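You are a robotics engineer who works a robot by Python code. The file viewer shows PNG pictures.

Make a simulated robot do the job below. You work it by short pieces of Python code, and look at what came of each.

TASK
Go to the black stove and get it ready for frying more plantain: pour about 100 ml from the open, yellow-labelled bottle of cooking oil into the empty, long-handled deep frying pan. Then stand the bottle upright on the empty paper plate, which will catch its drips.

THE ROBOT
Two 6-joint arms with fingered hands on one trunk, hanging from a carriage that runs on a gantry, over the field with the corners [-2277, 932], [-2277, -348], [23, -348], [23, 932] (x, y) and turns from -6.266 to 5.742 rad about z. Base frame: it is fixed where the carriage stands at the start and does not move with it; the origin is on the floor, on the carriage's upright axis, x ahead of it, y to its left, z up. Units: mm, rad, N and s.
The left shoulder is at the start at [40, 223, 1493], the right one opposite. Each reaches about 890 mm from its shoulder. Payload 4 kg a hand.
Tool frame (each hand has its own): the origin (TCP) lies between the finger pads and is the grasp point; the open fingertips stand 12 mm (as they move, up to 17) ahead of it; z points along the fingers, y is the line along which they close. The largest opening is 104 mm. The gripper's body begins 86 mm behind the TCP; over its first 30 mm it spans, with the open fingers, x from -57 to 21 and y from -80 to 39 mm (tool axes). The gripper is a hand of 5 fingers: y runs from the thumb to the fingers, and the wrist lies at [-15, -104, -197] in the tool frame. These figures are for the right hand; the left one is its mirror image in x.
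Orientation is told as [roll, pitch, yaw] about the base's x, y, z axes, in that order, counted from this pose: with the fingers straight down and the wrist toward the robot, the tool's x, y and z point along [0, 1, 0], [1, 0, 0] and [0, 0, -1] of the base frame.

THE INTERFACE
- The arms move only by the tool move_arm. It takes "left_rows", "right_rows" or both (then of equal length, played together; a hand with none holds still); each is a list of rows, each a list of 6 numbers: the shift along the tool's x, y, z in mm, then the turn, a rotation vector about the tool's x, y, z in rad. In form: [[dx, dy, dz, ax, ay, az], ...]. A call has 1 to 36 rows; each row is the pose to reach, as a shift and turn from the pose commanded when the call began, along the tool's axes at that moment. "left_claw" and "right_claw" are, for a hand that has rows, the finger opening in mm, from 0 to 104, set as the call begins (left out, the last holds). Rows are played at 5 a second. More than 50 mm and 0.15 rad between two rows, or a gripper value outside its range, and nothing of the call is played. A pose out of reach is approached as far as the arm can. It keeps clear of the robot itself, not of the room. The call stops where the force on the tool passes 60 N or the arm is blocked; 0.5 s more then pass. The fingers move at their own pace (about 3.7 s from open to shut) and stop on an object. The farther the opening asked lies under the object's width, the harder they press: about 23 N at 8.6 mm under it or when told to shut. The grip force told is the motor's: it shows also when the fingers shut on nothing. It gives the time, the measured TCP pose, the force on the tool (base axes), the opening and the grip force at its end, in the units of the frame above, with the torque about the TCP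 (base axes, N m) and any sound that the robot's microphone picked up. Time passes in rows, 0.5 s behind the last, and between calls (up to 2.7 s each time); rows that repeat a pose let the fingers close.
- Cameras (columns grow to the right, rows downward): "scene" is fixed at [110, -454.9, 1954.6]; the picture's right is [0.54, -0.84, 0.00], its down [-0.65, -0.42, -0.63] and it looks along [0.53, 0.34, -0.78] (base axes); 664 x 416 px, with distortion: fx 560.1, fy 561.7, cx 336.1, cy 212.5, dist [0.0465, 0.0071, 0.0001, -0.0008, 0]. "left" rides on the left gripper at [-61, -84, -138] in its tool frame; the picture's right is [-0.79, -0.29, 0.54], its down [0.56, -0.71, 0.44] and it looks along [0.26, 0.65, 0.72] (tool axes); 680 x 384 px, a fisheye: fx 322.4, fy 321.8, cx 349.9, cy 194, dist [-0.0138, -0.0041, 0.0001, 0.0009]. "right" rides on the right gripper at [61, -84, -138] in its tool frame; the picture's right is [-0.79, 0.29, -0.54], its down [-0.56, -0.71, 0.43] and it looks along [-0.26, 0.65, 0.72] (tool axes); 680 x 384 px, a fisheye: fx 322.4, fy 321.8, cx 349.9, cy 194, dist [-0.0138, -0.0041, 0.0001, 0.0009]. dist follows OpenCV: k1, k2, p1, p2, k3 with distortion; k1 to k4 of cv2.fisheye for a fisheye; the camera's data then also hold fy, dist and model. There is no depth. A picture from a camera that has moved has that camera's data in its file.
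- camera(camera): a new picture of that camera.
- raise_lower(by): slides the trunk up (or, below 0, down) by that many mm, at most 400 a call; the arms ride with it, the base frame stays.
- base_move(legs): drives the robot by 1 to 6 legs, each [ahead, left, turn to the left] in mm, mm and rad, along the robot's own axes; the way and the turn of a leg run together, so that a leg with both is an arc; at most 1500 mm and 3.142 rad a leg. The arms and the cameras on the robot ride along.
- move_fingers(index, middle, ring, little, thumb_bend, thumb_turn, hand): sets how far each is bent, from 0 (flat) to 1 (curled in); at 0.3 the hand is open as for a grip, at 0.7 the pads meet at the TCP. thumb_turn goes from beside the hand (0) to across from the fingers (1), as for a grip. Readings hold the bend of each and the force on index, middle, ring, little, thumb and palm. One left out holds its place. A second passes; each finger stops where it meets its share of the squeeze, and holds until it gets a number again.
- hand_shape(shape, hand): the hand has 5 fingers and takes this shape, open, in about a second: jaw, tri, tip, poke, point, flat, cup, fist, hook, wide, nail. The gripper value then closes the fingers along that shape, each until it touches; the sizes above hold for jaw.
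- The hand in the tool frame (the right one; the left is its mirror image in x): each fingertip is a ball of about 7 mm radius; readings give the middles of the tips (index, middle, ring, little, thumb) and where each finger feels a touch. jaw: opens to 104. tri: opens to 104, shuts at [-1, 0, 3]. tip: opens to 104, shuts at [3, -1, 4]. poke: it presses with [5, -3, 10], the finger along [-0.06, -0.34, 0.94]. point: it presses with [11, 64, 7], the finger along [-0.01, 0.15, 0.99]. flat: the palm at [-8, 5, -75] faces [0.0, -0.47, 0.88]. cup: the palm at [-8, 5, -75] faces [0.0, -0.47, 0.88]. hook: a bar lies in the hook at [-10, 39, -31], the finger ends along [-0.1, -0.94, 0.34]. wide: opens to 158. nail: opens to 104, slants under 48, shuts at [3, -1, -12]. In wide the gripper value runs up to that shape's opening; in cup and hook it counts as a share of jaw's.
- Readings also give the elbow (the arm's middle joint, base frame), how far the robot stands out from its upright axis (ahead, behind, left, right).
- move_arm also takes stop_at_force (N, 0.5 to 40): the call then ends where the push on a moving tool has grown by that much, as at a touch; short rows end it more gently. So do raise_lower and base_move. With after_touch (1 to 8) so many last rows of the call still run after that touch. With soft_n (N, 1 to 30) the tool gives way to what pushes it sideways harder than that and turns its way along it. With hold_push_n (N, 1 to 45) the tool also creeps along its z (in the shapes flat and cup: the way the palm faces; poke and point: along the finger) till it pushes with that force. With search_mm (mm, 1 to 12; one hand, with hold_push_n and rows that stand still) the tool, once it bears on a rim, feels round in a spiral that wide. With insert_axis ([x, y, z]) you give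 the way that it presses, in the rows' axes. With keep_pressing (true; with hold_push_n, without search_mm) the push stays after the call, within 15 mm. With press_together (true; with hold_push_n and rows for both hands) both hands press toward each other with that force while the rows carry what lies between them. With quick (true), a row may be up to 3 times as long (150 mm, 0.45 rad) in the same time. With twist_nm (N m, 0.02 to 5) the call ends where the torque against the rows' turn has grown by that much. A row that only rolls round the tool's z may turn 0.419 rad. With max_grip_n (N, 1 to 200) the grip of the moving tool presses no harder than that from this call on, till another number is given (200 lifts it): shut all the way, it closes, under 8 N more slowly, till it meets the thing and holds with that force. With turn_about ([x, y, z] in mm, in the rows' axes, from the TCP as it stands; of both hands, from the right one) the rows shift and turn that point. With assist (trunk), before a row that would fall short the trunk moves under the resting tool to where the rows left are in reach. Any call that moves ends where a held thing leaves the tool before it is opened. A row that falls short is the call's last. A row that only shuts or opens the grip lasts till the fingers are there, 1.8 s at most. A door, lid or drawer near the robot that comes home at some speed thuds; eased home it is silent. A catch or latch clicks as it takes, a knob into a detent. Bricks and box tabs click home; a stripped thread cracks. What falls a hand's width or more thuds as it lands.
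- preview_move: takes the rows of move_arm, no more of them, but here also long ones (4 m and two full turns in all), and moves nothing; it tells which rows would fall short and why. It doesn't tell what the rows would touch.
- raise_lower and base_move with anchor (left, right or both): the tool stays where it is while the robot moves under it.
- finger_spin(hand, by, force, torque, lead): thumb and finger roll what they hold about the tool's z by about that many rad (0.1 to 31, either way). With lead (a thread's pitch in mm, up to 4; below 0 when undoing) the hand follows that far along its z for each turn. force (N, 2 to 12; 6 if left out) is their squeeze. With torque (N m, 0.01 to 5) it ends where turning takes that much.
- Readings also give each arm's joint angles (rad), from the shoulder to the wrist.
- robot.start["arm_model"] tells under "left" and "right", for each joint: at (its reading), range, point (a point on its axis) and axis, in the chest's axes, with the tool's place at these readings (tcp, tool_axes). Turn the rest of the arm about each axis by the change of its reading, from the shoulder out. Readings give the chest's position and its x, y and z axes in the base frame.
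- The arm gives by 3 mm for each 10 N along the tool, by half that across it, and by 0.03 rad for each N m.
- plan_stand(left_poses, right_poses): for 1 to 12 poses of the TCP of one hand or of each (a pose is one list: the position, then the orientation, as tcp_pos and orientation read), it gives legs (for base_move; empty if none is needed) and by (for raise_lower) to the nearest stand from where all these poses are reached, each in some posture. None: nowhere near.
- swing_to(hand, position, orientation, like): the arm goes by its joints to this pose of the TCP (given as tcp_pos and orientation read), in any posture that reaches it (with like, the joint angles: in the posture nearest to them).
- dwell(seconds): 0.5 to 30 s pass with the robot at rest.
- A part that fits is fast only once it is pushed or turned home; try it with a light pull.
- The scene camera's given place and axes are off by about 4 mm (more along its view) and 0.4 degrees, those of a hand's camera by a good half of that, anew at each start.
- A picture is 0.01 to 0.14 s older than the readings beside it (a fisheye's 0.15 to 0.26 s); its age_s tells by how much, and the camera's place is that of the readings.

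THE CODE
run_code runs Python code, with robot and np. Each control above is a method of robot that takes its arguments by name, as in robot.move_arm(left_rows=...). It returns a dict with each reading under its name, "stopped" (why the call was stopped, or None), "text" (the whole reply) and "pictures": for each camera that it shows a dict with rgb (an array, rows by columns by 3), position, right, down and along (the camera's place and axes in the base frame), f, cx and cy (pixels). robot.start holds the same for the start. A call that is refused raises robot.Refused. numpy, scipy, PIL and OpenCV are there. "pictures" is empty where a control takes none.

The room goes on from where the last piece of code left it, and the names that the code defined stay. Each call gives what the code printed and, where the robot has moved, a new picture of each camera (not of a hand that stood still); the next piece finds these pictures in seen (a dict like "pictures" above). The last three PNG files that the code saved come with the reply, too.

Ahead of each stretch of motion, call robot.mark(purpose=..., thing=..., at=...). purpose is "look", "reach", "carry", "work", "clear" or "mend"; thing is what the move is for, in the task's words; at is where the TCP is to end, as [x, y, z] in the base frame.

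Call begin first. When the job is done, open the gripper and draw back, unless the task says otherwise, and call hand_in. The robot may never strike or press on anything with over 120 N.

Request:
begin()

```text
The code runs in /workdir/runs/start0.
time_s: 0.0
left_tcp_pos: [592.5, 425.7, 1186.0]
left_orientation: [-0.002, -0.001, -0.001]
left_wrist_force: [-0.3, 0.0, 1.2]
left_torque: [0.02, -0.01, -0.01]
left_gripper_width: 103.8
left_gripper_force: 0.0
left_shape: jaw
left_bend: [0.3, 0.3, 0.3, 0.3, 0.3, 0.98]
left_finger forces: [0.0, 0.1, 0.0, 0.1, 0.0, 0.0]
left_fingertips: [[-11.0, 58.0, 3.8], [10.5, 59.0, 4.5], [31.2, 59.2, -0.4], [54.4, 55.1, -18.3], [0.6, -59.2, 2.0]]
left_joint angles: [0.49, 0.463, 0.0, 1.665, 0.457, -1.499, 0.042]
left_elbow: [211.0, 377.7, 1236.0]
right_tcp_pos: [441.7, -392.2, 1238.2]
right_orientation: [0.002, -0.001, 0.003]
right_wrist_force: [-0.6, 0.2, -1.1]
right_torque: [0.03, 0.0, -0.01]
right_gripper_width: 103.8
right_gripper_force: 0.0
right_shape: jaw
right_bend: [0.3, 0.3, 0.3, 0.3, 0.3, 0.98]
right_finger forces: [0.1, 0.0, 0.0, 0.1, 0.0, 0.0]
right_fingertips: [[11.3, 58.5, 3.8], [-9.7, 58.9, 4.4], [-30.5, 58.4, 0.1], [-54.6, 55.3, -18.7], [-0.1, -59.3, 2.1]]
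right_joint angles: [-0.134, 1.241, 0.0, 2.353, 0.798, -1.225, 0.785]
right_elbow: [55.9, -547.8, 1379.6]
trunk travel left (down, up): [-666.0, 134.0]
robot x, y, heading: [-0.3, -3.1, 0.0]
stands out: [668.0, 94.0, 487.0, 628.0]
chest position: [0.1, -0.6, 1494.2]
chest axes: [[1.0, 0.0, 0.0], [0.0, 1.0, 0.0], [0.0, 0.0, 1.0]]
at 0 s; pictures: scene, right, left
```

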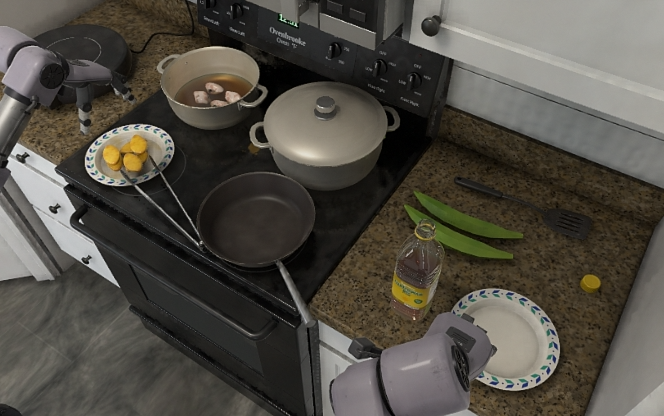

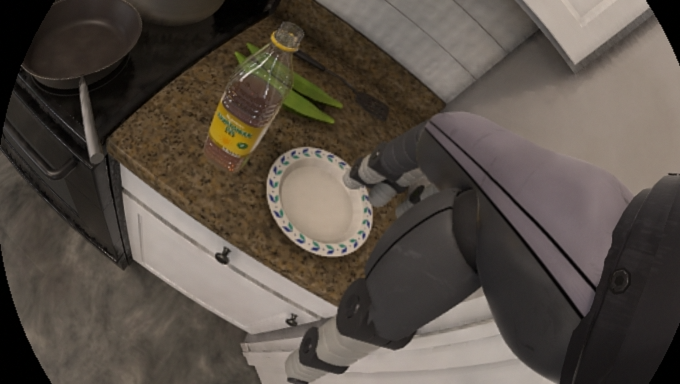

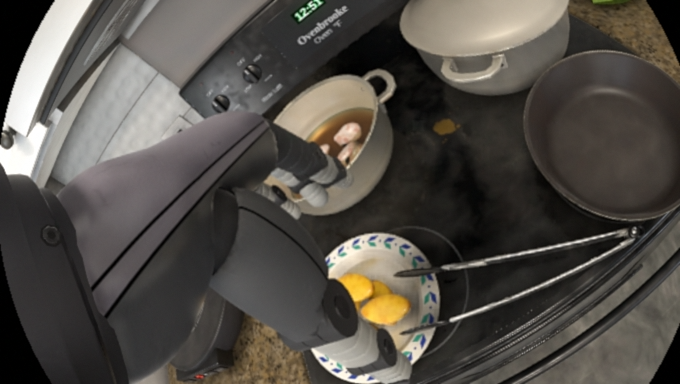

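```python
import numpy as np, cv2, json
from PIL import Image
S=robot.start
print(S.keys())
for k,v in S['pictures'].items():
    print(k,{a:(b if a!='rgb' else b.shape) for a,b in v.items()})
print(json.dumps(S['arm_model'],default=lambda x:x.tolist()))
P0=S['pictures']
for k in P0:
    im=Image.fromarray(P0[k]['rgb']); im.resize((im.width*2,im.height*2),Image.LANCZOS).save(f'{k}0.png')
```

```text
dict_keys(['stopped', 'text', 'time_s', 'left_tcp_pos', 'left_orientation', 'left_wrist_force', 'left_torque', 'left_gripper_width', 'left_gripper_force', 'left_shape', 'left_bend', 'left_finger forces', 'left_fingertips', 'left_joint angles', 'left_elbow', 'right_tcp_pos', 'right_orientation', 'right_wrist_force', 'right_torque', 'right_gripper_width', 'right_gripper_force', 'right_shape', 'right_bend', 'right_finger forces', 'right_fingertips', 'right_joint angles', 'right_elbow', 'trunk travel left (down, up)', 'robot x, y, heading', 'stands out', 'chest position', 'chest axes', 'pictures', 'arm_model'])
scene {'position': array([ 110. , -454.9, 1954.6]), 'right': array([ 0.5442, -0.839 ,  0.    ]), 'down': array([-0.6522, -0.4231, -0.629 ]), 'along': array([ 0.5277,  0.3423, -0.7774]), 'f': 560.1, 'cx': 336.1, 'cy': 212.5, 'fy': 561.7, 'dist': array([ 0.0465,  0.0071,  0.0001, -0.0008,  0.    ]), 'model': 'radial', 'age_s': 0.021, 'rgb': (416, 664, 3)}
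right {'position': array([ 356.5, -331. , 1375.7]), 'right': array([ 0.2893, -0.7884,  0.5429]), 'down': array([-0.7046, -0.5593, -0.4367]), 'along': array([ 0.6479, -0.2562, -0.7173]), 'f': 322.4, 'cx': 349.9, 'cy': 194.0, 'fy': 321.8, 'dist': array([-0.0138, -0.0041,  0.0001,  0.0009]), 'model': 'fisheye', 'age_s': 0.206, 'rgb': (384, 680, 3)}
left {'position': array([ 507.6,  365.2, 1324.8]), 'right': array([-0.287 , -0.7896, -0.5423]), 'down': array([-0.7061,  0.557 , -0.4372]), 'along': array([ 0.6473,  0.2575, -0.7174]), 'f': 322.4, 'cx': 349.9, 'cy': 194.0, 'fy': 321.8, 'dist': array([-0.0138, -0.0041,  0.0001,  0.0009]), 'model': 'fisheye', 'age_s': 0.205, 'rgb': (384, 680, 3)}
{"left": {"at": [0.49026, 0.46286, 0.0, 1.6647, 0.45815, -1.49941, 0.04206], "range": [[-1.15192, 2.96706], [-0.40143, 2.56563], [0.0, 0.0], [0.03491, 2.51327], [-2.86234, 2.86234], [-2.00713, 2.00713], [-3.00197, 3.00197]], "point": [[40.0, 152.4, 0.0], [40.0, 223.0, 0.0], [83.5, 269.1, -81.5], [211.7, 376.6, -257.4], [309.8, 386.0, -226.2], [488.1, 439.7, -110.6], [521.2, 439.7, -154.5]], "axis": [[0.0, -1.0, 0.0], [0.8822, 0.0, 0.4709], [0.0, 0.0, 0.0], [0.2102, -0.8948, -0.3939], [-0.8388, 0.0418, -0.5428], [-0.0335, -0.9991, -0.0252], [-0.6018, 0.0, 0.7986]], "slides": [false, false, false, false, false, false, false], "tcp": [592.5, 424.7, -307.9], "tool_axes": [[0.0, 1.0, -0.0001], [1.0, 0.0, 0.0], [0.0, -0.0001, -1.0]]}, "right": {"at": [-0.13456, 1.24128, 0.0, 2.35218, 0.79762, -1.22592, 0.7854], "range": [[-1.15192, 2.96706], [-0.40143, 2.56563], [0.0, 0.0], [0.03491, 2.51327], [-2.86234, 2.86234], [-2.00713, 2.00713], [-3.00197, 3.00197]], "point": [[40.0, -152.3, 0.0], [40.0, -223.0, 0.0], [35.5, -320.7, -33.1], [55.1, -548.6, -114.4], [147.8, -503.1, -111.2], [337.4, -407.3, -57.2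], [370.5, -407.2, -101.2]], "axis": [[0.0, -1.0, 0.0], [-0.991, 0.0, 0.1341], [0.0, 0.0, 0.0], [0.1269, -0.3235, 0.9377], [0.734, 0.6664, 0.1306], [0.5661, -0.7067, 0.4243], [0.6012, 0.0017, -0.7991]], "slides": [false, false, false, false, false, false, false], "tcp": [441.7, -392.0, -254.5], "tool_axes": [[-0.0015, 1.0, 0.001], [1.0, 0.0015, -0.0008], [-0.0008, 0.001, -1.0]]}}
at 0 s; pictures: scene0.png, right0.png, left0.png
```

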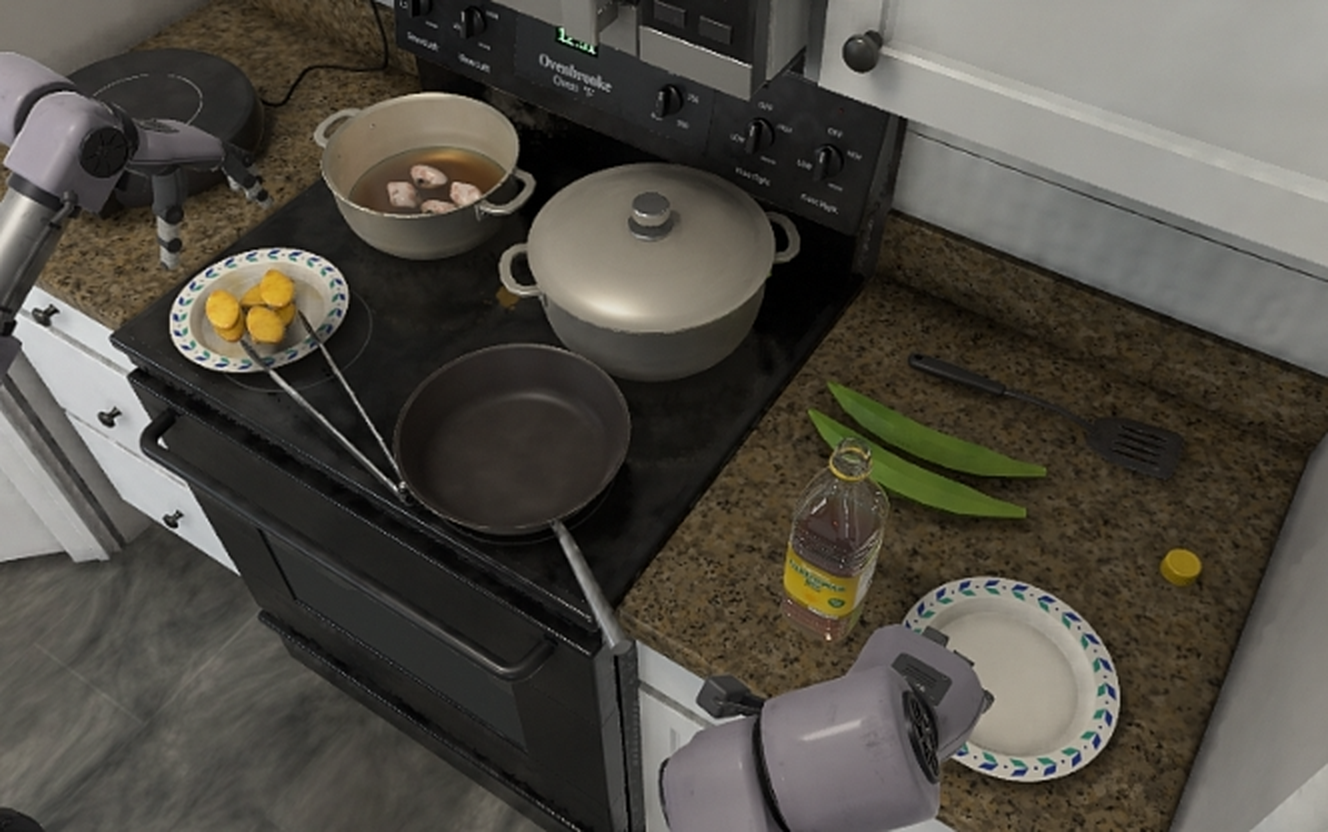

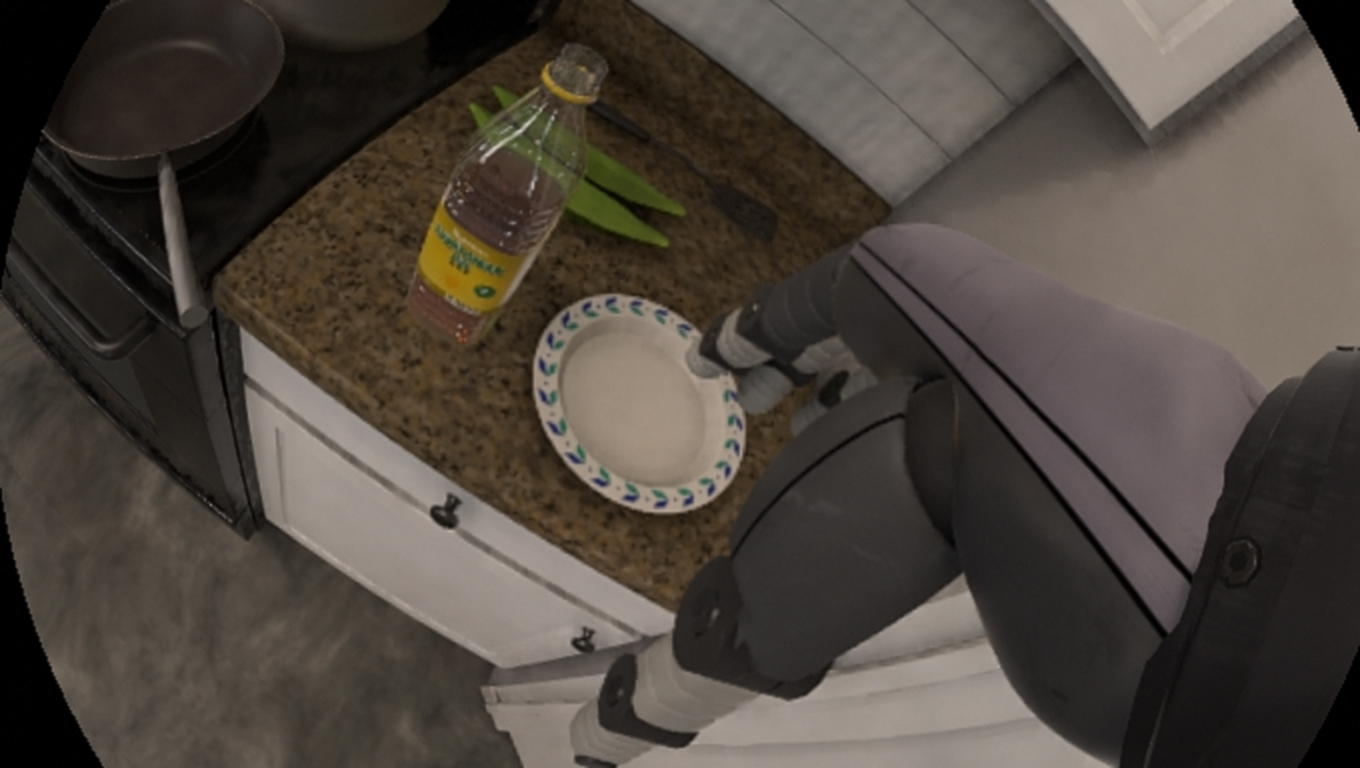

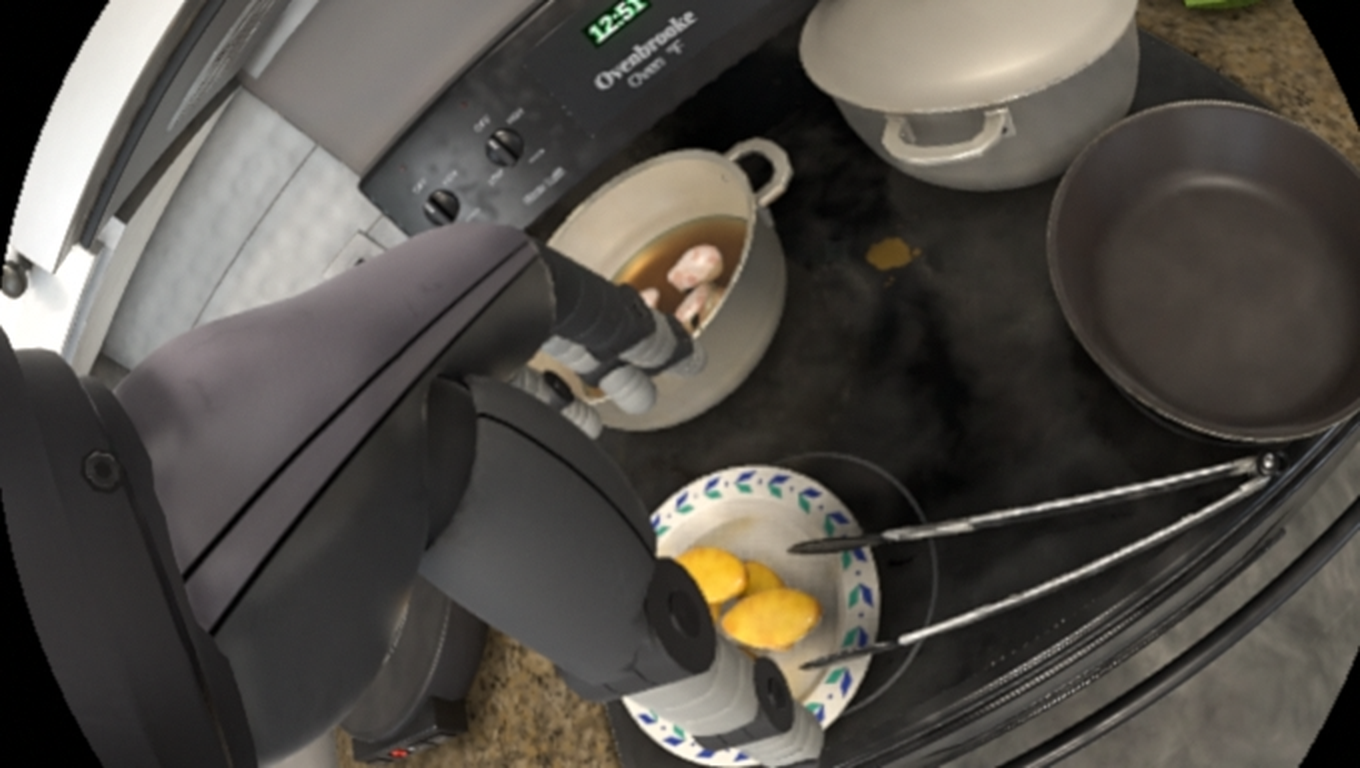

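```python
from scipy.spatial.transform import Rotation as Rot
from scipy.optimize import least_squares
def K(p): return np.array([[p['f'],0,p['cx']],[0,p['fy'],p['cy']],[0,0,1.]])
def ray(p,u,v):
    pt=np.array([[[u,v]]],float)
    if p['model']=='fisheye': n=cv2.fisheye.undistortPoints(pt,K(p),np.array(p['dist'],float))[0,0]
    else: n=cv2.undistortPoints(pt,K(p),np.array(p['dist'],float))[0,0]
    d=n[0]*p['right']+n[1]*p['down']+p['along']; return np.array(p['position'],float),d/np.linalg.norm(d)
def proj(p,X):
    X=np.atleast_2d(np.array(X,float))-p['position']
    C=np.stack([X@p['right'],X@p['down'],X@p['along']],1)
    if p['model']=='fisheye':
        r=np.hypot(C[:,0],C[:,1]); th=np.arctan2(r,C[:,2]); k=p['dist']
        td=th*(1+k[0]*th**2+k[1]*th**4+k[2]*th**6+k[3]*th**8); s=td/np.maximum(r,1e-9)
        return np.stack([p['f']*C[:,0]*s+p['cx'],p['fy']*C[:,1]*s+p['cy']],1)
    return cv2.projectPoints(C,np.zeros(3),np.zeros(3),K(p),np.array(p['dist'],float))[0][:,0]
def onz(p,u,v,z):
    o,d=ray(p,u,v); return o+d*(z-o[2])/d[2]
def tri(*obs):
    A=np.zeros((3,3));b=np.zeros(3);rs=[ray(*o) for o in obs]
    for o,d in rs:
        M=np.eye(3)-np.outer(d,d);A+=M;b+=M@o
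    X=np.linalg.solve(A,b)
    return X,[np.linalg.norm(np.cross(X-o,d)) for o,d in rs]
def crop(p,box,s,name,pts=None,grid=True,img=None):
    x0,y0,x1,y1=box
    src=p['rgb'] if img is None else img
    im=cv2.resize(np.ascontiguousarray(src[y0:y1,x0:x1]),None,fx=s,fy=s,interpolation=cv2.INTER_CUBIC)
    if grid:
        for x in range((x0+9)//10*10,x1,10):
            X=int((x-x0+.5)*s); cv2.line(im,(X,0),(X,8),(255,255,0),1)
            if x%20==0: cv2.putText(im,str(x),(X-12,20),0,.4,(255,255,0),1)
        for y in range((y0+9)//10*10,y1,10):
            Y=int((y-y0+.5)*s); cv2.line(im,(0,Y),(8,Y),(255,255,0),1)
            if y%20==0: cv2.putText(im,str(y),(10,Y+4),0,.4,(255,255,0),1)
    if pts is not None:
        for u,v in pts: cv2.circle(im,(int((u-x0+.5)*s),int((v-y0+.5)*s)),1,(255,0,0),-1)
    Image.fromarray(im).save(name)
def avg(cam,n=8):
    L=[robot.camera(camera=cam)['pictures'][cam] for i in range(n)]
    p=dict(L[-1]); p['rgb']=np.mean([l['rgb'] for l in L],0).round().astype(np.uint8); return p
A0={k:avg(k) for k in ['scene','right','left']}
for k in A0: print(k,A0[k]['position'],A0[k]['along'])
crop(A0['scene'],(370,205,470,330),8,'a.png')
crop(A0['right'],(185,10,325,185),6,'b.png')
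```

```text
scene [ 110.  -454.9 1954.6] [ 0.5277  0.3423 -0.7774]
right [ 356.5 -331.  1375.7] [ 0.6479 -0.2562 -0.7173]
left [ 507.6  365.2 1324.8] [ 0.6473  0.2575 -0.7174]
at 0 s; pictures: a.png, b.png
```

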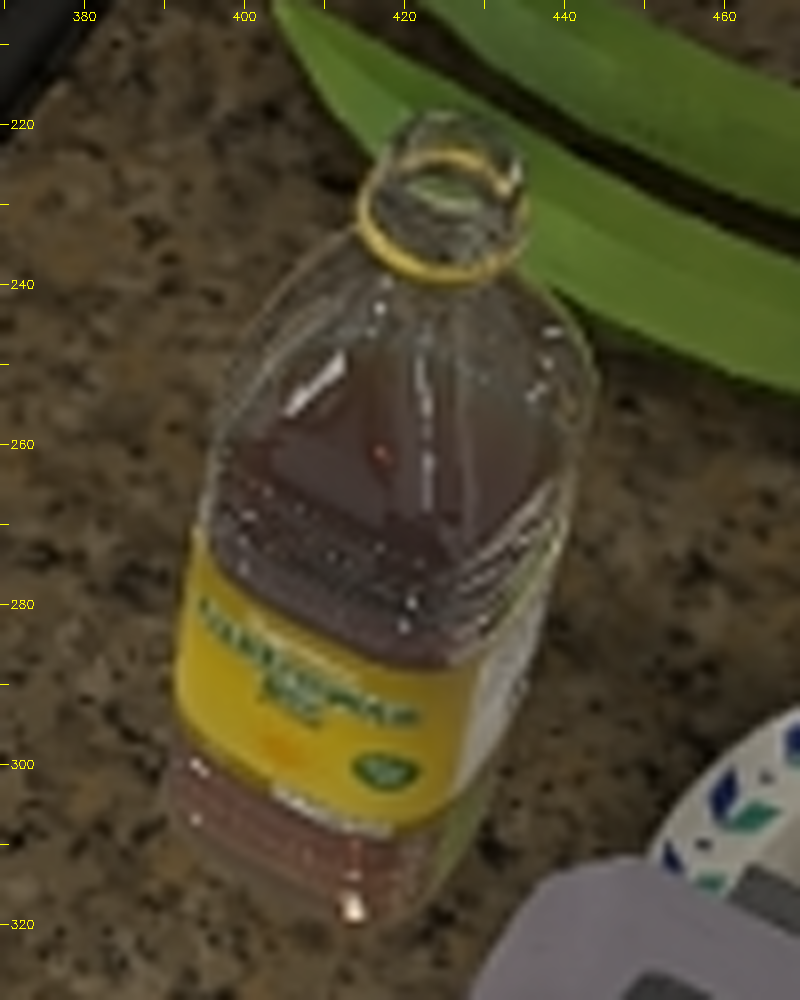

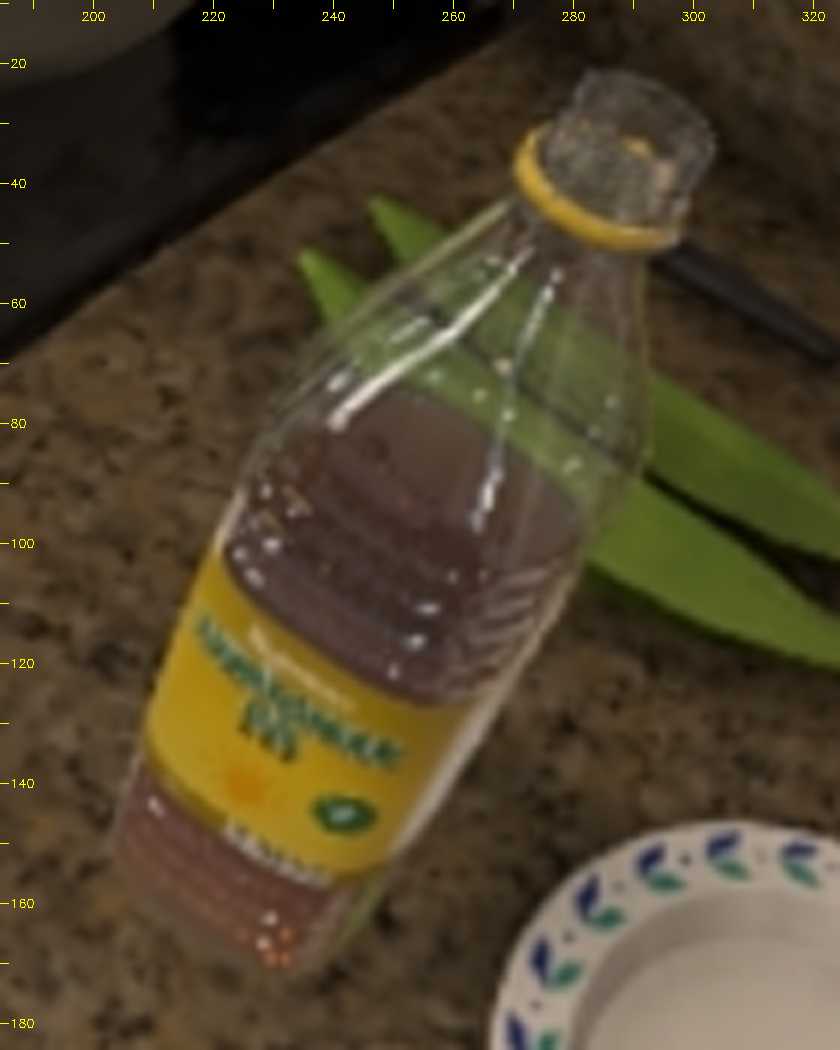

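```python
sc,rc,lc=A0['scene'],A0['right'],A0['left']
np.set_printoptions(precision=3,suppress=True)
print('ring',tri((sc,425,231.3),(rc,284.5,40.5)))
print('mouth',tri((sc,426,225),(rc,291.5,29)))
print('leaf logo',tri((sc,417.5,301),(rc,241.7,145.3)))
print('sun',tri((sc,404,298),(rc,225,140)))
print('plantain tip',tri((sc,404,205),(rc,235,52)))
print('plantain tip',tri((sc,414,191.5),(rc,246,43)))
print('plantain end',tri((sc,512.5,256),(rc,334,121)))
print('plantain end',tri((sc,523,235.5),(rc,342,105)))
print('handle end',tri((sc,310.5,324),(rc,96,158)))
print('counter corner',tri((sc,309,304),(rc,107,139)))
crop(sc,(185,160,330,340),5,'a.png')
crop(rc,(255,135,385,265),6,'b.png')
crop(sc,(440,275,570,400),6,'c.png')
```

```text
ring (array([ 703.601, -255.945, 1154.168]), [np.float64(3.3137440604772577), np.float64(3.313744060477314)])
mouth (array([ 701.205, -256.405, 1175.293]), [np.float64(3.1315546968941033), np.float64(3.1315546968942454)])
leaf logo (array([ 685.993, -277.298,  954.444]), [np.float64(1.8102024923634064), np.float64(1.8102024923633264)])
sun (array([ 681.241, -248.895,  946.661]), [np.float64(2.258394258635923), np.float64(2.258394258635942)])
plantain tip (array([ 921.223, -118.27 ,  917.247]), [np.float64(4.598436106583501), np.float64(4.598436106583552)])
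plantain tip (array([ 971.609, -117.092,  917.978]), [np.float64(5.932571852399867), np.float64(5.9325718523998905)])
plantain end (array([ 928.865, -394.955,  912.193]), [np.float64(1.353546199083417), np.float64(1.3535461990834314)])
plantain end (array([ 996.553, -392.333,  912.37 ]), [np.float64(2.6314203664322102), np.float64(2.6314203664321023)])
handle end (array([ 482.868, -157.231, 1046.751]), [np.float64(3.059762121604332), np.float64(3.0597621216043387)])
counter corner (array([556.672, -96.441, 948.841]), [np.float64(4.843250163655833), np.float64(4.843250163655754)])
at 0 s; pictures: a.png, b.png, c.png
```

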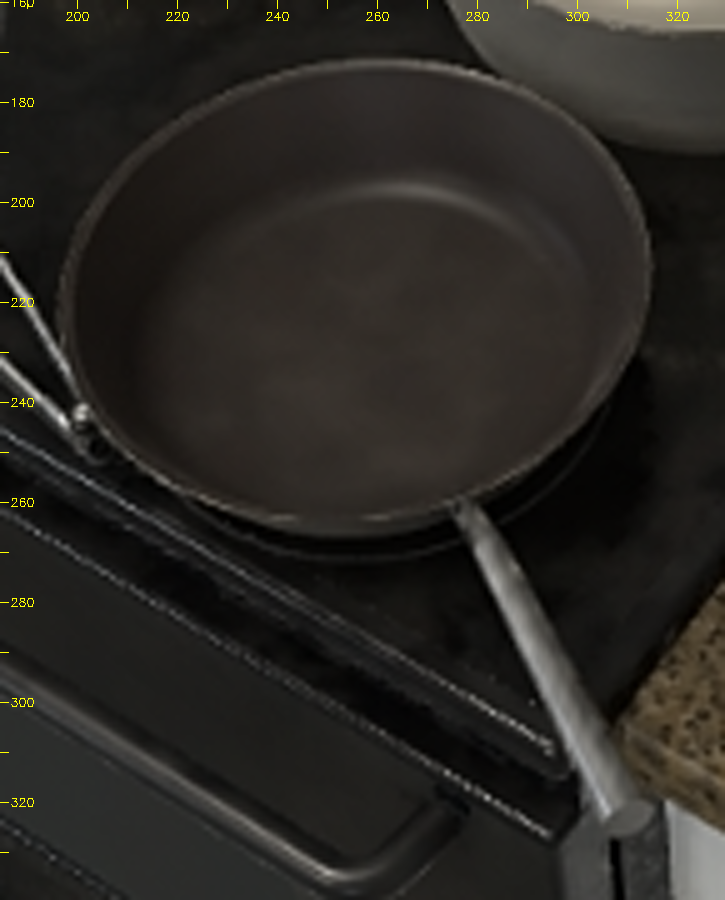

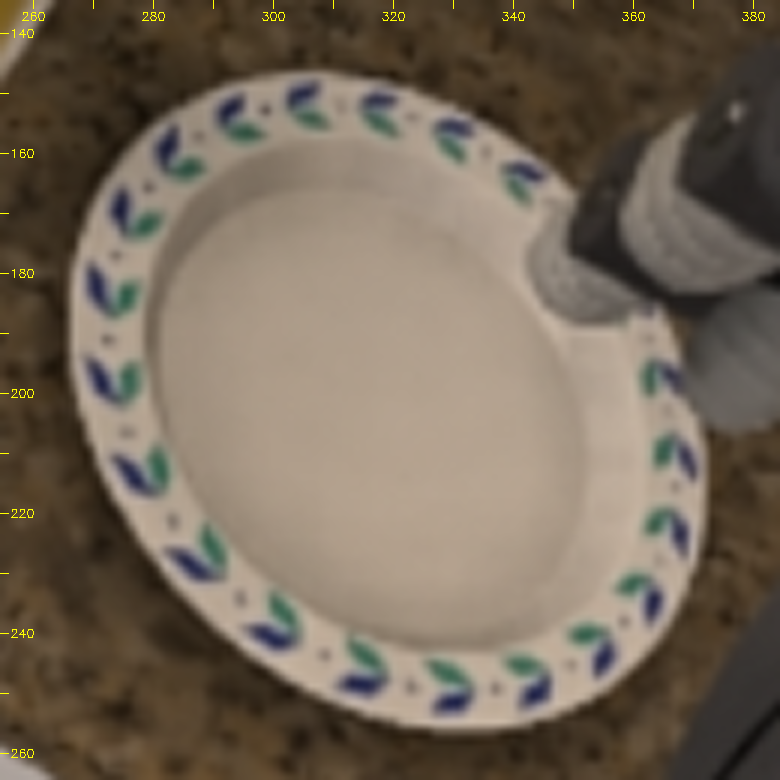

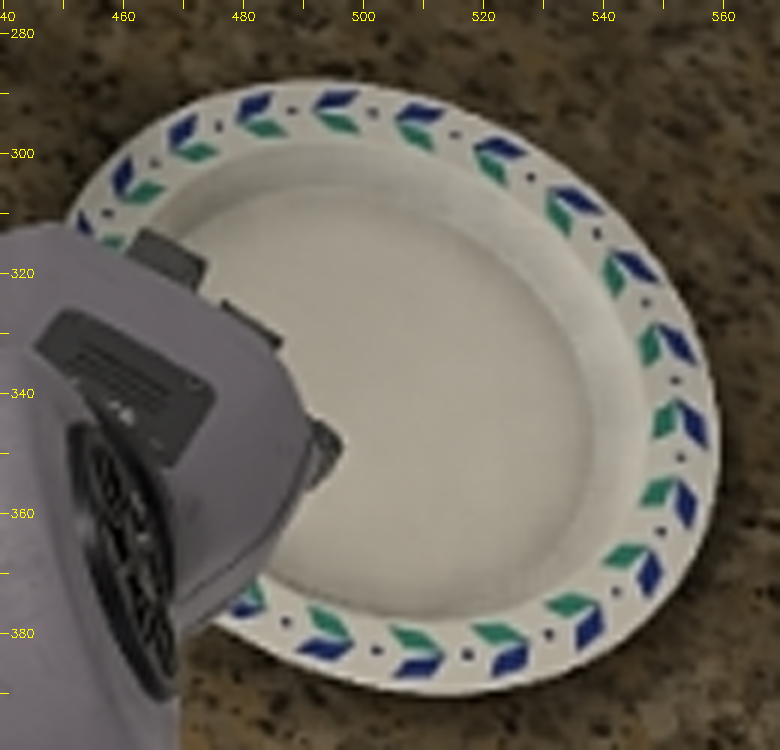

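```python
crop(lc,(510,35,680,235),5,'a.png')
crop(rc,(10,0,160,170),5,'b.png')
crop(lc,(300,220,480,384),5,'c.png')
```

```text
at 0 s; pictures: a.png, b.png, c.png
```

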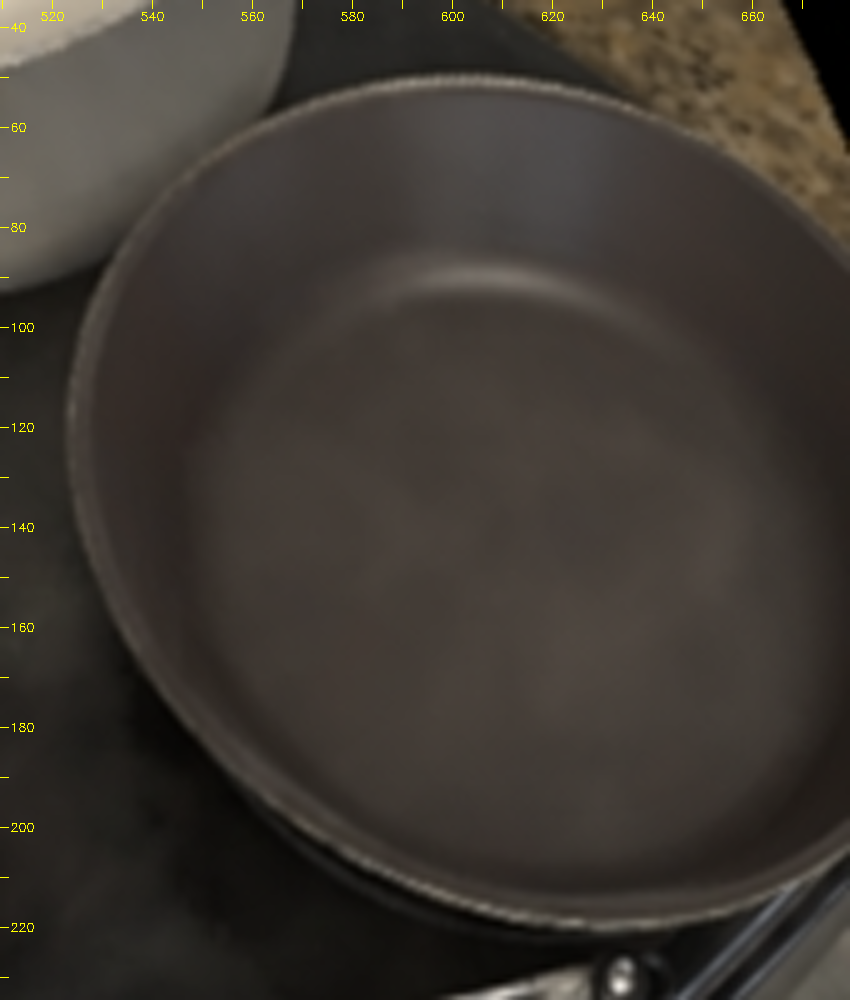

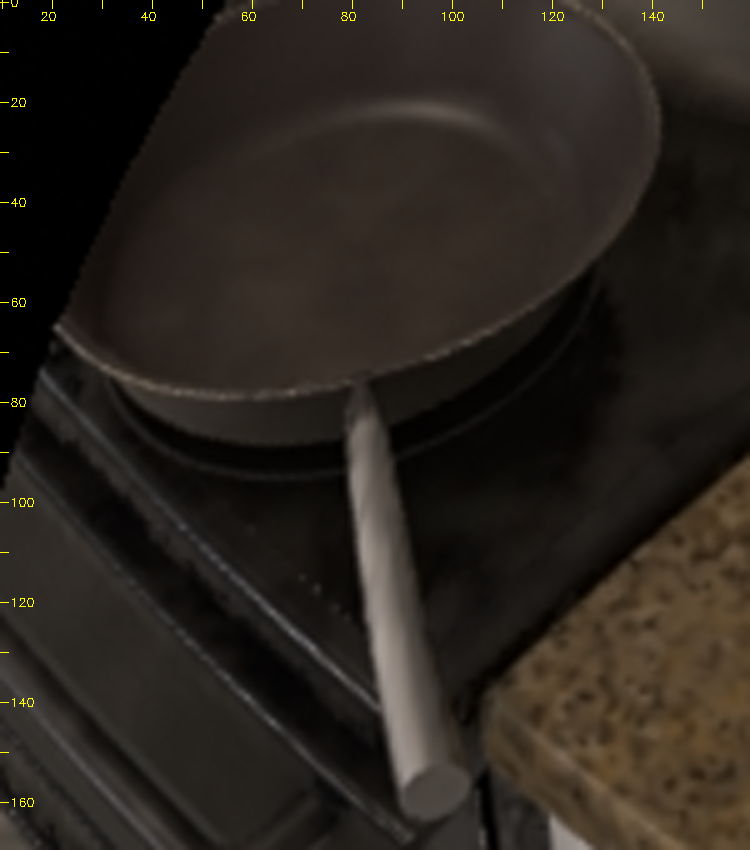

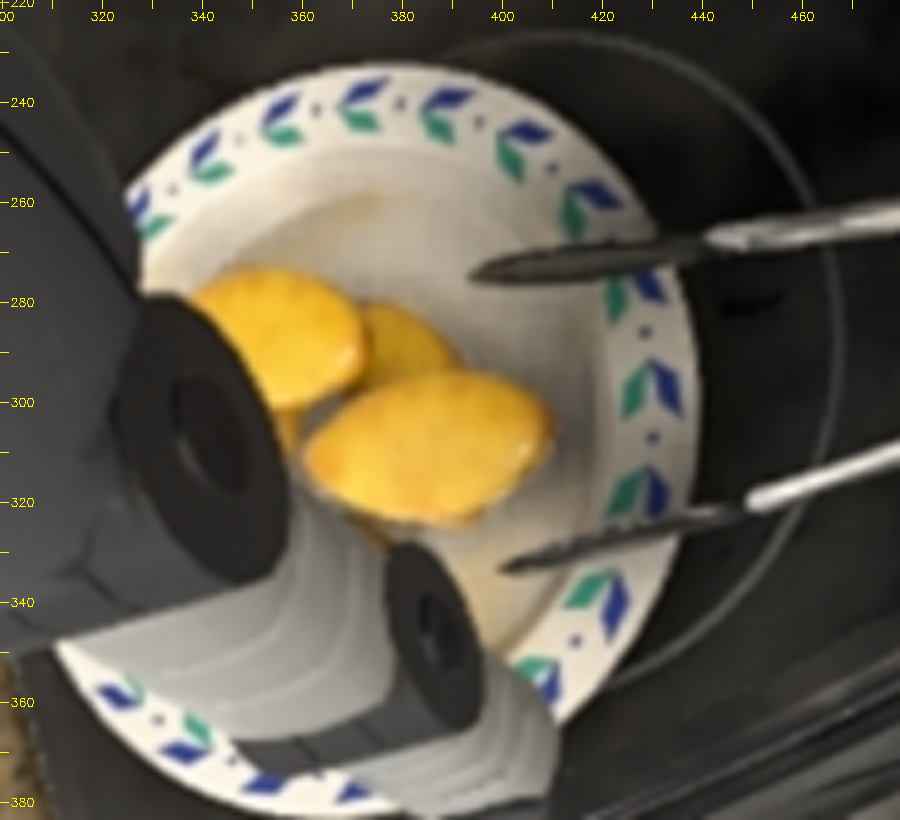

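```python
def cp(box,s,pts): return [((x/s)+box[0]-.5,(y/s)+box[1]-.5) for x,y in pts]
pan_s=cp((185,160),5,[(58,310),(75,235),(130,160),(220,94),(380,58),(500,77),(600,142),(652,260),(635,350),(560,445),(460,502),(330,521),(200,499),(110,440),(72,380)])
pan_l=cp((510,35),5,[(67,420),(100,270),(200,158),(330,94),(470,74),(640,108),(780,200),(850,265),(850,848),(750,903),(610,930),(450,902),(300,828),(170,705),(90,560)])
pan_r=cp((10,0),5,[(57,327),(130,381),(250,398),(350,385),(450,350),(560,292),(630,220),(661,130),(640,60),(580,3)])
pl_r=cp((255,135),6,[(69,320),(90,205),(170,112),(300,70),(430,95),(550,168),(690,385),(708,490),(680,620),(590,705),(470,732),(330,705),(200,620),(110,490)])
pl_s=cp((440,275),6,[(68,220),(130,143),(220,94),(320,79),(440,100),(560,165),(660,265),(712,380),(718,480),(685,580),(590,665),(460,696),(330,678),(220,626)])
def circfit(obs,x0):
    def r(x):
        return np.concatenate([[np.linalg.norm(onz(p,u,v,x[2])[:2]-x[:2])-x[3] for u,v in pts] for p,pts in obs])
    s=least_squares(r,x0); return s.x,np.std(s.fun)
print('pan s+l',circfit([(sc,pan_s),(lc,pan_l)],[700,100,980,120]))
print('pan r+l',circfit([(rc,pan_r),(lc,pan_l)],[700,100,980,120]))
print('pan s+r',circfit([(rc,pan_r),(sc,pan_s)],[700,100,980,120]))
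print('pan all',circfit([(rc,pan_r),(sc,pan_s),(lc,pan_l)],[700,100,980,120]))
print('plate',circfit([(rc,pl_r),(sc,pl_s)],[700,-450,920,110]))
print('tong pivot',tri((sc,200.8,242),(lc,634,229.5)))
print('stain',tri((sc,253,149),(lc,445,126)))
for z in (880,890,900,910,920):
    print(z,'front edge r',onz(rc,107.5,140,z),onz(rc,230,235,z),' s',onz(sc,309,304,z))
```

```text
pan s+l (array([670.764, 124.35 , 974.294, 133.444]), np.float64(2.5223407833540383))
pan r+l (array([663.508, 127.405, 979.049, 132.984]), np.float64(2.203922729151432))
pan s+r (array([667.137, 123.373, 977.593, 130.885]), np.float64(3.781926796694027))
pan all (array([667.855, 125.376, 976.291, 132.348]), np.float64(3.519658722694213))
plate (array([ 729.508, -450.716,  912.03 ,  113.626]), np.float64(2.1062691196635015))
tong pivot (array([557.73 , 196.568, 944.367]), [np.float64(4.1179158457558716), np.float64(4.117915845755657)])
stain (array([882.44 , 307.066, 909.263]), [np.float64(1.5480691821471098), np.float64(1.5480691821473271)])
880 front edge r [581.916 -61.919 880.   ] [ 576.476 -341.761  880.   ]  s [592.914 -71.344 880.   ]
890 front edge r [577.369 -67.347 890.   ] [ 572.038 -341.544  890.   ]  s [588.421 -74.913 890.   ]
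900 front edge r [572.821 -72.775 900.   ] [ 567.601 -341.326  900.   ]  s [583.927 -78.482 900.   ]
910 front edge r [568.274 -78.204 910.   ] [ 563.163 -341.109  910.   ]  s [579.433 -82.052 910.   ]
920 front edge r [563.726 -83.632 920.   ] [ 558.725 -340.892  920.   ]  s [574.939 -85.621 920.   ]
at 0 s; pictures: none, as the robot has not moved
```

```python
def ortho(p,z,x0=500,x1=1250,y0=-700,y1=50,s=1.0):
    xs=np.arange(x1,x0,-s);ys=np.arange(y1,y0,-s)
    X,Y=np.meshgrid(xs,ys,indexing='ij')
    uv=proj(p,np.stack([X.ravel(),Y.ravel(),np.full(X.size,z)],1)).reshape(X.shape+(2,)).astype(np.float32)
    return cv2.remap(p['rgb'],uv[...,0],uv[...,1],cv2.INTER_CUBIC),uv
o1,uv1=ortho(sc,900);o2,uv2=ortho(rc,900)
Image.fromarray(np.clip(np.hstack([o1,o2])*1.5,0,255).astype(np.uint8)).save('a.png')
crop(sc,(40,60,160,150),8,'b.png',pts=proj(sc,[np.array(S['left_tcp_pos'])+np.array([t[1],t[0],-t[2]]) for t in S['left_fingertips']]))
crop(rc,(270,130,450,384),4,'c.png',pts=proj(rc,[np.array(S['right_tcp_pos'])+np.array([t[1],t[0],-t[2]]) for t in S['right_fingertips']]))
```

```text
at 0 s; pictures: a.png, b.png, c.png
```

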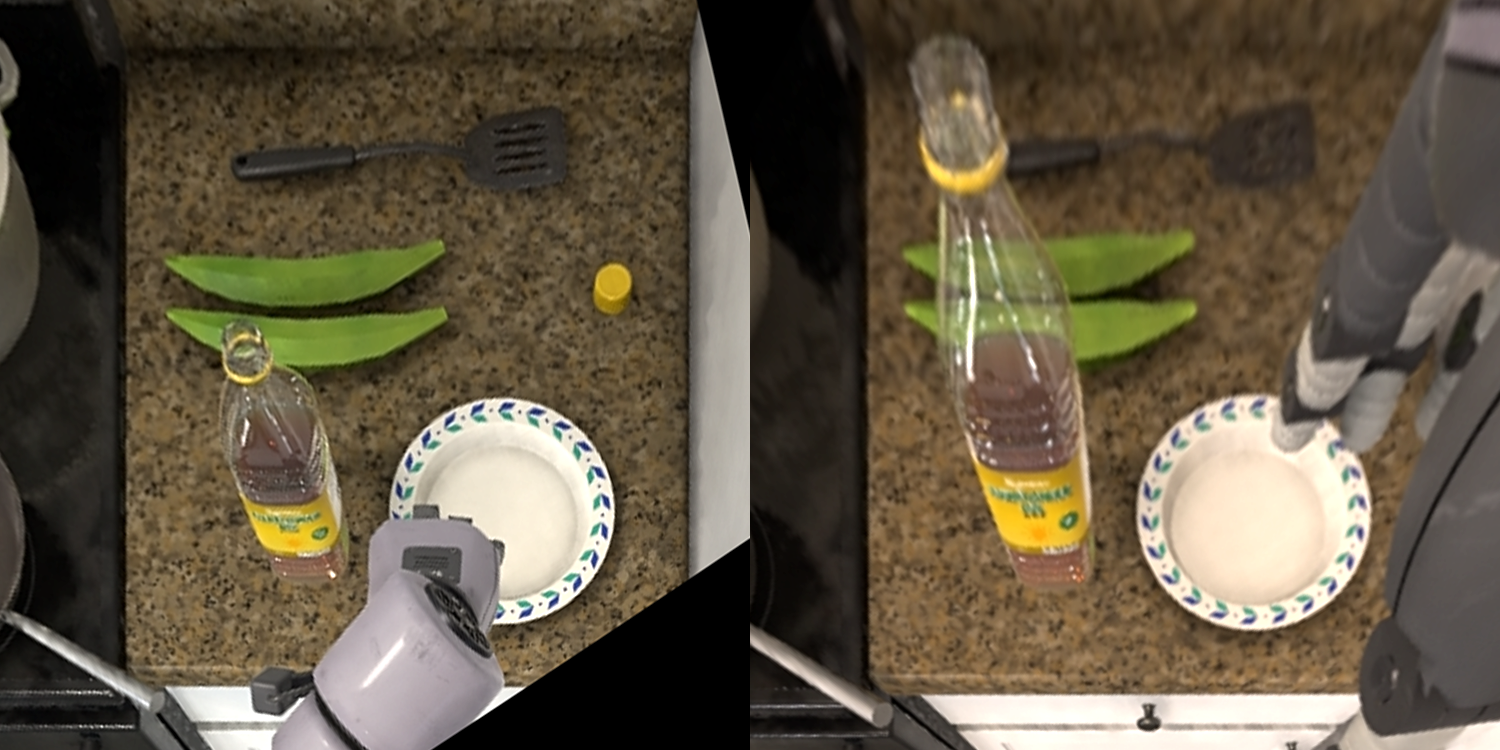

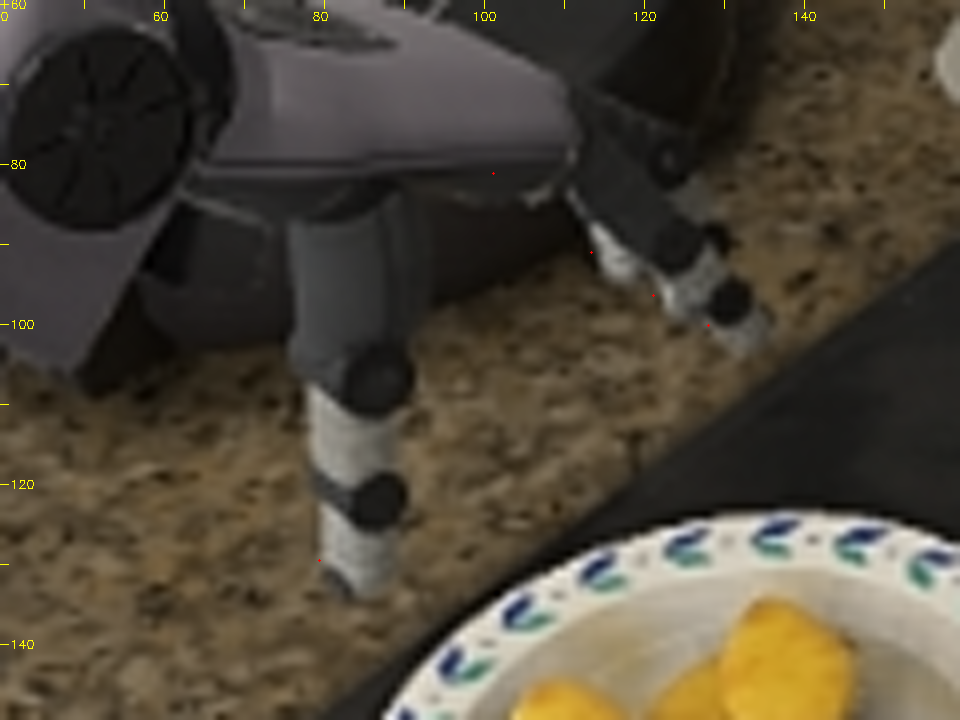

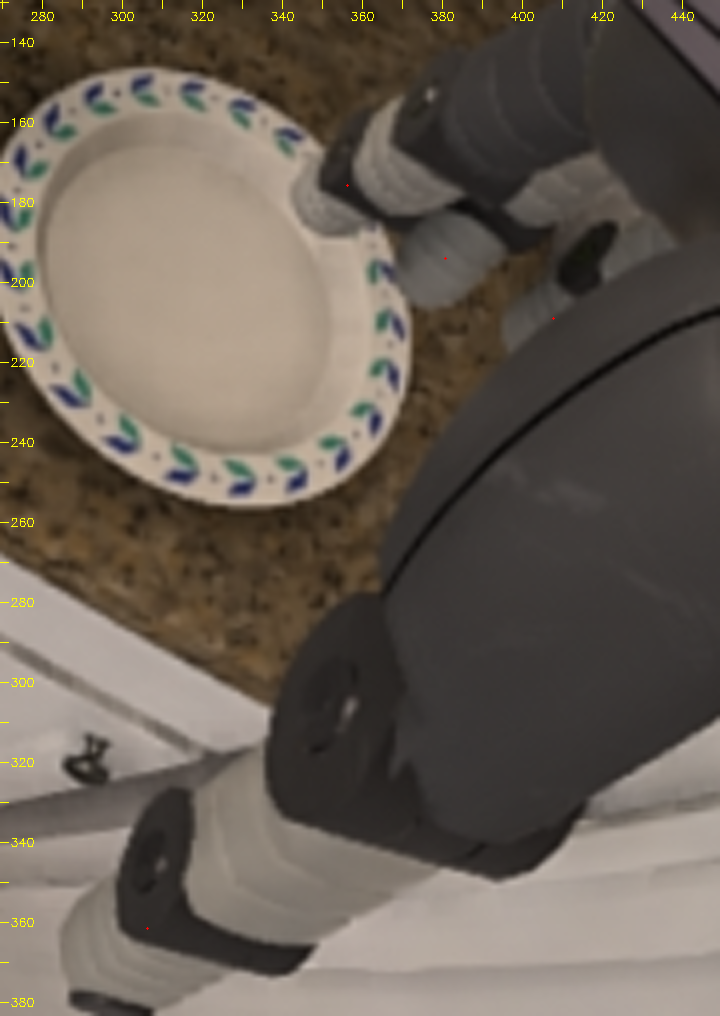

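```python
g1=cv2.GaussianBlur(cv2.cvtColor(o1,cv2.COLOR_RGB2GRAY).astype(np.float32),(0,0),1.2);g2=cv2.GaussianBlur(cv2.cvtColor(o2,cv2.COLOR_RGB2GRAY).astype(np.float32),(0,0),1.0)
M=[]
for (c,r) in [(165,420),(165,480),(165,540),(170,600),(220,625),(280,625),(200,520),(400,385),(460,360),(490,290),(380,215),(440,215),(500,225),(380,100),(440,90),(510,340),(160,380),(165,200),(600,100)]:
    h=22;T=g1[r-h:r+h+1,c-h:c+h+1];W=g2[r-h-15:r+h+16,c-h-15:c+h+16]
    m=cv2.matchTemplate(W,T,cv2.TM_CCOEFF_NORMED);_,mx,_,(j,i)=cv2.minMaxLoc(m)
    if 0<i<30 and 0<j<30:
        di=.5*(m[i-1,j]-m[i+1,j])/(m[i-1,j]-2*m[i,j]+m[i+1,j]);dj=.5*(m[i,j-1]-m[i,j+1])/(m[i,j-1]-2*m[i,j]+m[i,j+1])
        print(c,r,round(mx,2),round(j+dj-15,1),round(i+di-15,1))
        if mx>.7: M.append((proj(sc,[1250-r,50-c,900])[0],proj(rc,[1250-(r+i+di-15),50-(c+j+dj-15),900])[0]))
def adj(p,x):
    q=dict(p);B=np.stack([p['right'],p['down'],p['along']],1);B=Rot.from_matrix(B).as_matrix()
    B2=B@Rot.from_rotvec(x[3:6]).as_matrix();q['position']=p['position']+B@x[:3]
    q['right'],q['down'],q['along']=B2.T;return q
ltips=[np.array(S['left_tcp_pos'])+np.array([t[1],t[0],-t[2]]) for t in S['left_fingertips']]
def res(x):
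    s,r,l=adj(sc,x[:6]),adj(rc,x[6:12]),adj(lc,x[12:18]);zc=x[18];pan=x[19:23];pl=x[23:27]
    R=[x[:3]/[3,3,5],x[3:6]/.005,x[6:9]/2,x[9:12]/.003,x[12:15]/2,x[15:18]/.003]
    for a,b in M: R.append((onz(s,*a,zc)-onz(r,*b,zc))[:2]/.7)
    for p,pts in [(s,pan_s),(r,pan_r),(l,pan_l)]: R.append([(np.linalg.norm(onz(p,u,v,pan[2])[:2]-pan[:2])-pan[3])/1.2 for u,v in pts])
    for p,pts in [(s,pl_s),(r,pl_r)]: R.append([(np.linalg.norm(onz(p,u,v,pl[2])[:2]-pl[:2])-pl[3])/1. for u,v in pts])
    R.append(np.array(tri((s,200.8,242),(l,634,229.5))[1][:1])/1.5)
    R.append(np.array(tri((s,417.5,301),(r,241.7,145.3))[1][:1])/.5)
    R.append((proj(s,ltips[4])[0]-[84,129.5])/1.2);R.append((proj(s,ltips[0])[0]-[132,100.3])/1.2)
    return np.concatenate(R)
x0=np.r_[np.zeros(18),900,668,125,976,132,730,-451,915,113]
sol=least_squares(res,x0,x_scale=np.r_[[1,1,1,.001,.001,.001]*3,np.ones(9)]);X=sol.x
sd=np.sqrt(np.diag(np.linalg.inv(sol.jac.T@sol.jac)))
print(X[:18].reshape(3,6),X[18:],sd[18:],np.std(sol.fun))
CAL={'scene':X[:6],'right':X[6:12],'left':X[12:18]}
s_,r_,l_=adj(sc,X[:6]),adj(rc,X[6:12]),adj(lc,X[12:18])
print('ring',tri((s_,425,231.3),(r_,284.5,40.5)))
print('mouth',tri((s_,426,225),(r_,291.5,29)))
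print('leaf logo',tri((s_,417.5,301),(r_,241.7,145.3)))
print('sun',tri((s_,404,298),(r_,225,140)))
print('handle end',tri((s_,310.5,323),(r_,96.5,158)))
```

```text
165 420 0.97 -7.9 5.3
165 480 0.98 -7.8 6.2
165 540 0.98 -7.5 6.9
170 600 0.96 -7.2 7.7
220 625 0.97 -6.2 7.8
280 625 0.97 -5.6 7.7
200 520 0.98 -7.1 6.5
400 385 0.96 -4.9 4.4
460 360 0.95 -4.1 4.0
490 290 0.9 -4.1 2.6
380 215 0.54 -6.2 -0.3
440 215 0.5 -4.8 0.2
500 225 0.89 -4.5 1.8
380 100 0.82 -6.4 1.0
440 90 0.83 -6.0 0.6
510 340 0.92 -3.7 3.2
160 380 0.95 -8.1 4.9
165 200 0.9 -8.9 2.6
600 100 0.78 -4.0 0.4
[[-2.309  0.232 -3.252 -0.001 -0.005  0.   ]
 [ 1.189 -1.686  0.562 -0.002  0.     0.001]
 [ 1.654 -0.753  1.035 -0.003  0.003  0.001]] [ 911.771  663.864  127.072  979.059  132.155  714.129 -446.554  931.7
  109.927] [3.089 1.703 1.475 2.318 0.529 2.711 2.266 3.196 0.609] 0.6439559184249851
ring (array([ 691.068, -256.886, 1164.26 ]), [np.float64(0.2645637691356285), np.float64(0.26456376913574964)])
mouth (array([ 689.66 , -257.114, 1184.   ]), [np.float64(0.07531866558609862), np.float64(0.07531866558601169)])
leaf logo (array([ 653.875, -282.043,  999.261]), [np.float64(0.05436237205188274), np.float64(0.054362372051810486)])
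sun (array([ 648.607, -256.012,  993.425]), [np.float64(0.2743638221687706), np.float64(0.2743638221688032)])
handle end (array([ 498.969, -136.334, 1004.131]), [np.float64(0.5322565239192371), np.float64(0.5322565239189929)])
at 0 s; pictures: none, as the robot has not moved
```

```python
def sect(a,b,n,N=72):
    t=np.linspace(0,2*np.pi,N,endpoint=False);c,s=np.cos(t),np.sin(t)
    r=(np.abs(c/a)**n+np.abs(s/b)**n)**(-1/n);return np.stack([r*c,r*s],1)
# label edges
lt_r=cp((185,10),6,[(216,537),(225,575),(270,620),(330,662),(390,695),(440,707),(470,700)])
lb_r=cp((185,10),6,[(143,735),(150,775),(200,822),(260,862),(320,887),(360,880),(392,858)])
lt_s=cp((370,205),8,[(197,530),(215,570),(270,613),(330,645),(390,668),(440,669),(478,654)])
lb_s=cp((370,205),8,[(175,690),(185,735),(240,780),(300,812),(380,836),(420,826),(452,800)])
def ringpts(cx,cy,yaw,a,b,n,z,N=360):
    q=sect(a,b,n,N)@np.array([[np.cos(yaw),np.sin(yaw)],[-np.sin(yaw),np.cos(yaw)]])
    return np.c_[q+[cx,cy],np.full(N,z)]
def rb(x):
    cx,cy,yaw,a,b,n,zt,zb=x;R=[]
    for p,pts,z in [(r_,lt_r,zt),(r_,lb_r,zb),(s_,lt_s,zt),(s_,lb_s,zb)]:
        for u,v in pts:
            q=onz(p,u,v,z)[:2]-[cx,cy];q=np.array([[np.cos(yaw),np.sin(yaw)],[-np.sin(yaw),np.cos(yaw)]])@q
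            R.append(((abs(q[0]/a)**n+abs(q[1]/b)**n)**(1/n)-1)*a)
    R+=[(cx-690.5)/.5,(cy+257)/.5,(a-b)/5]
    return R
sb=least_squares(rb,[690,-257,0,39,39,4,1045,975]);print(sb.x,np.std(sb.fun))
cx,cy,yaw,a,b,n,zt,zb=sb.x
pts=np.vstack([ringpts(cx,cy,yaw,a,b,n,z,90) for z in (912,zb,zt,1090)]+[ringpts(cx,cy,0,16,16,2,1164,40),ringpts(cx,cy,0,14,14,2,1184,40)])
br=lambda p:np.clip(255*(p['rgb']/255.)**.7,0,255).astype(np.uint8)
crop(sc,(370,205,470,330),8,'a.png',pts=proj(s_,pts),img=br(sc))
crop(rc,(185,10,325,185),6,'b.png',pts=proj(r_,pts),img=br(rc))
```

```text
[ 690.464 -256.628    0.015   40.748   39.061    3.363 1047.06   968.494] 0.37849963634573497
at 0 s; pictures: a.png, b.png
```

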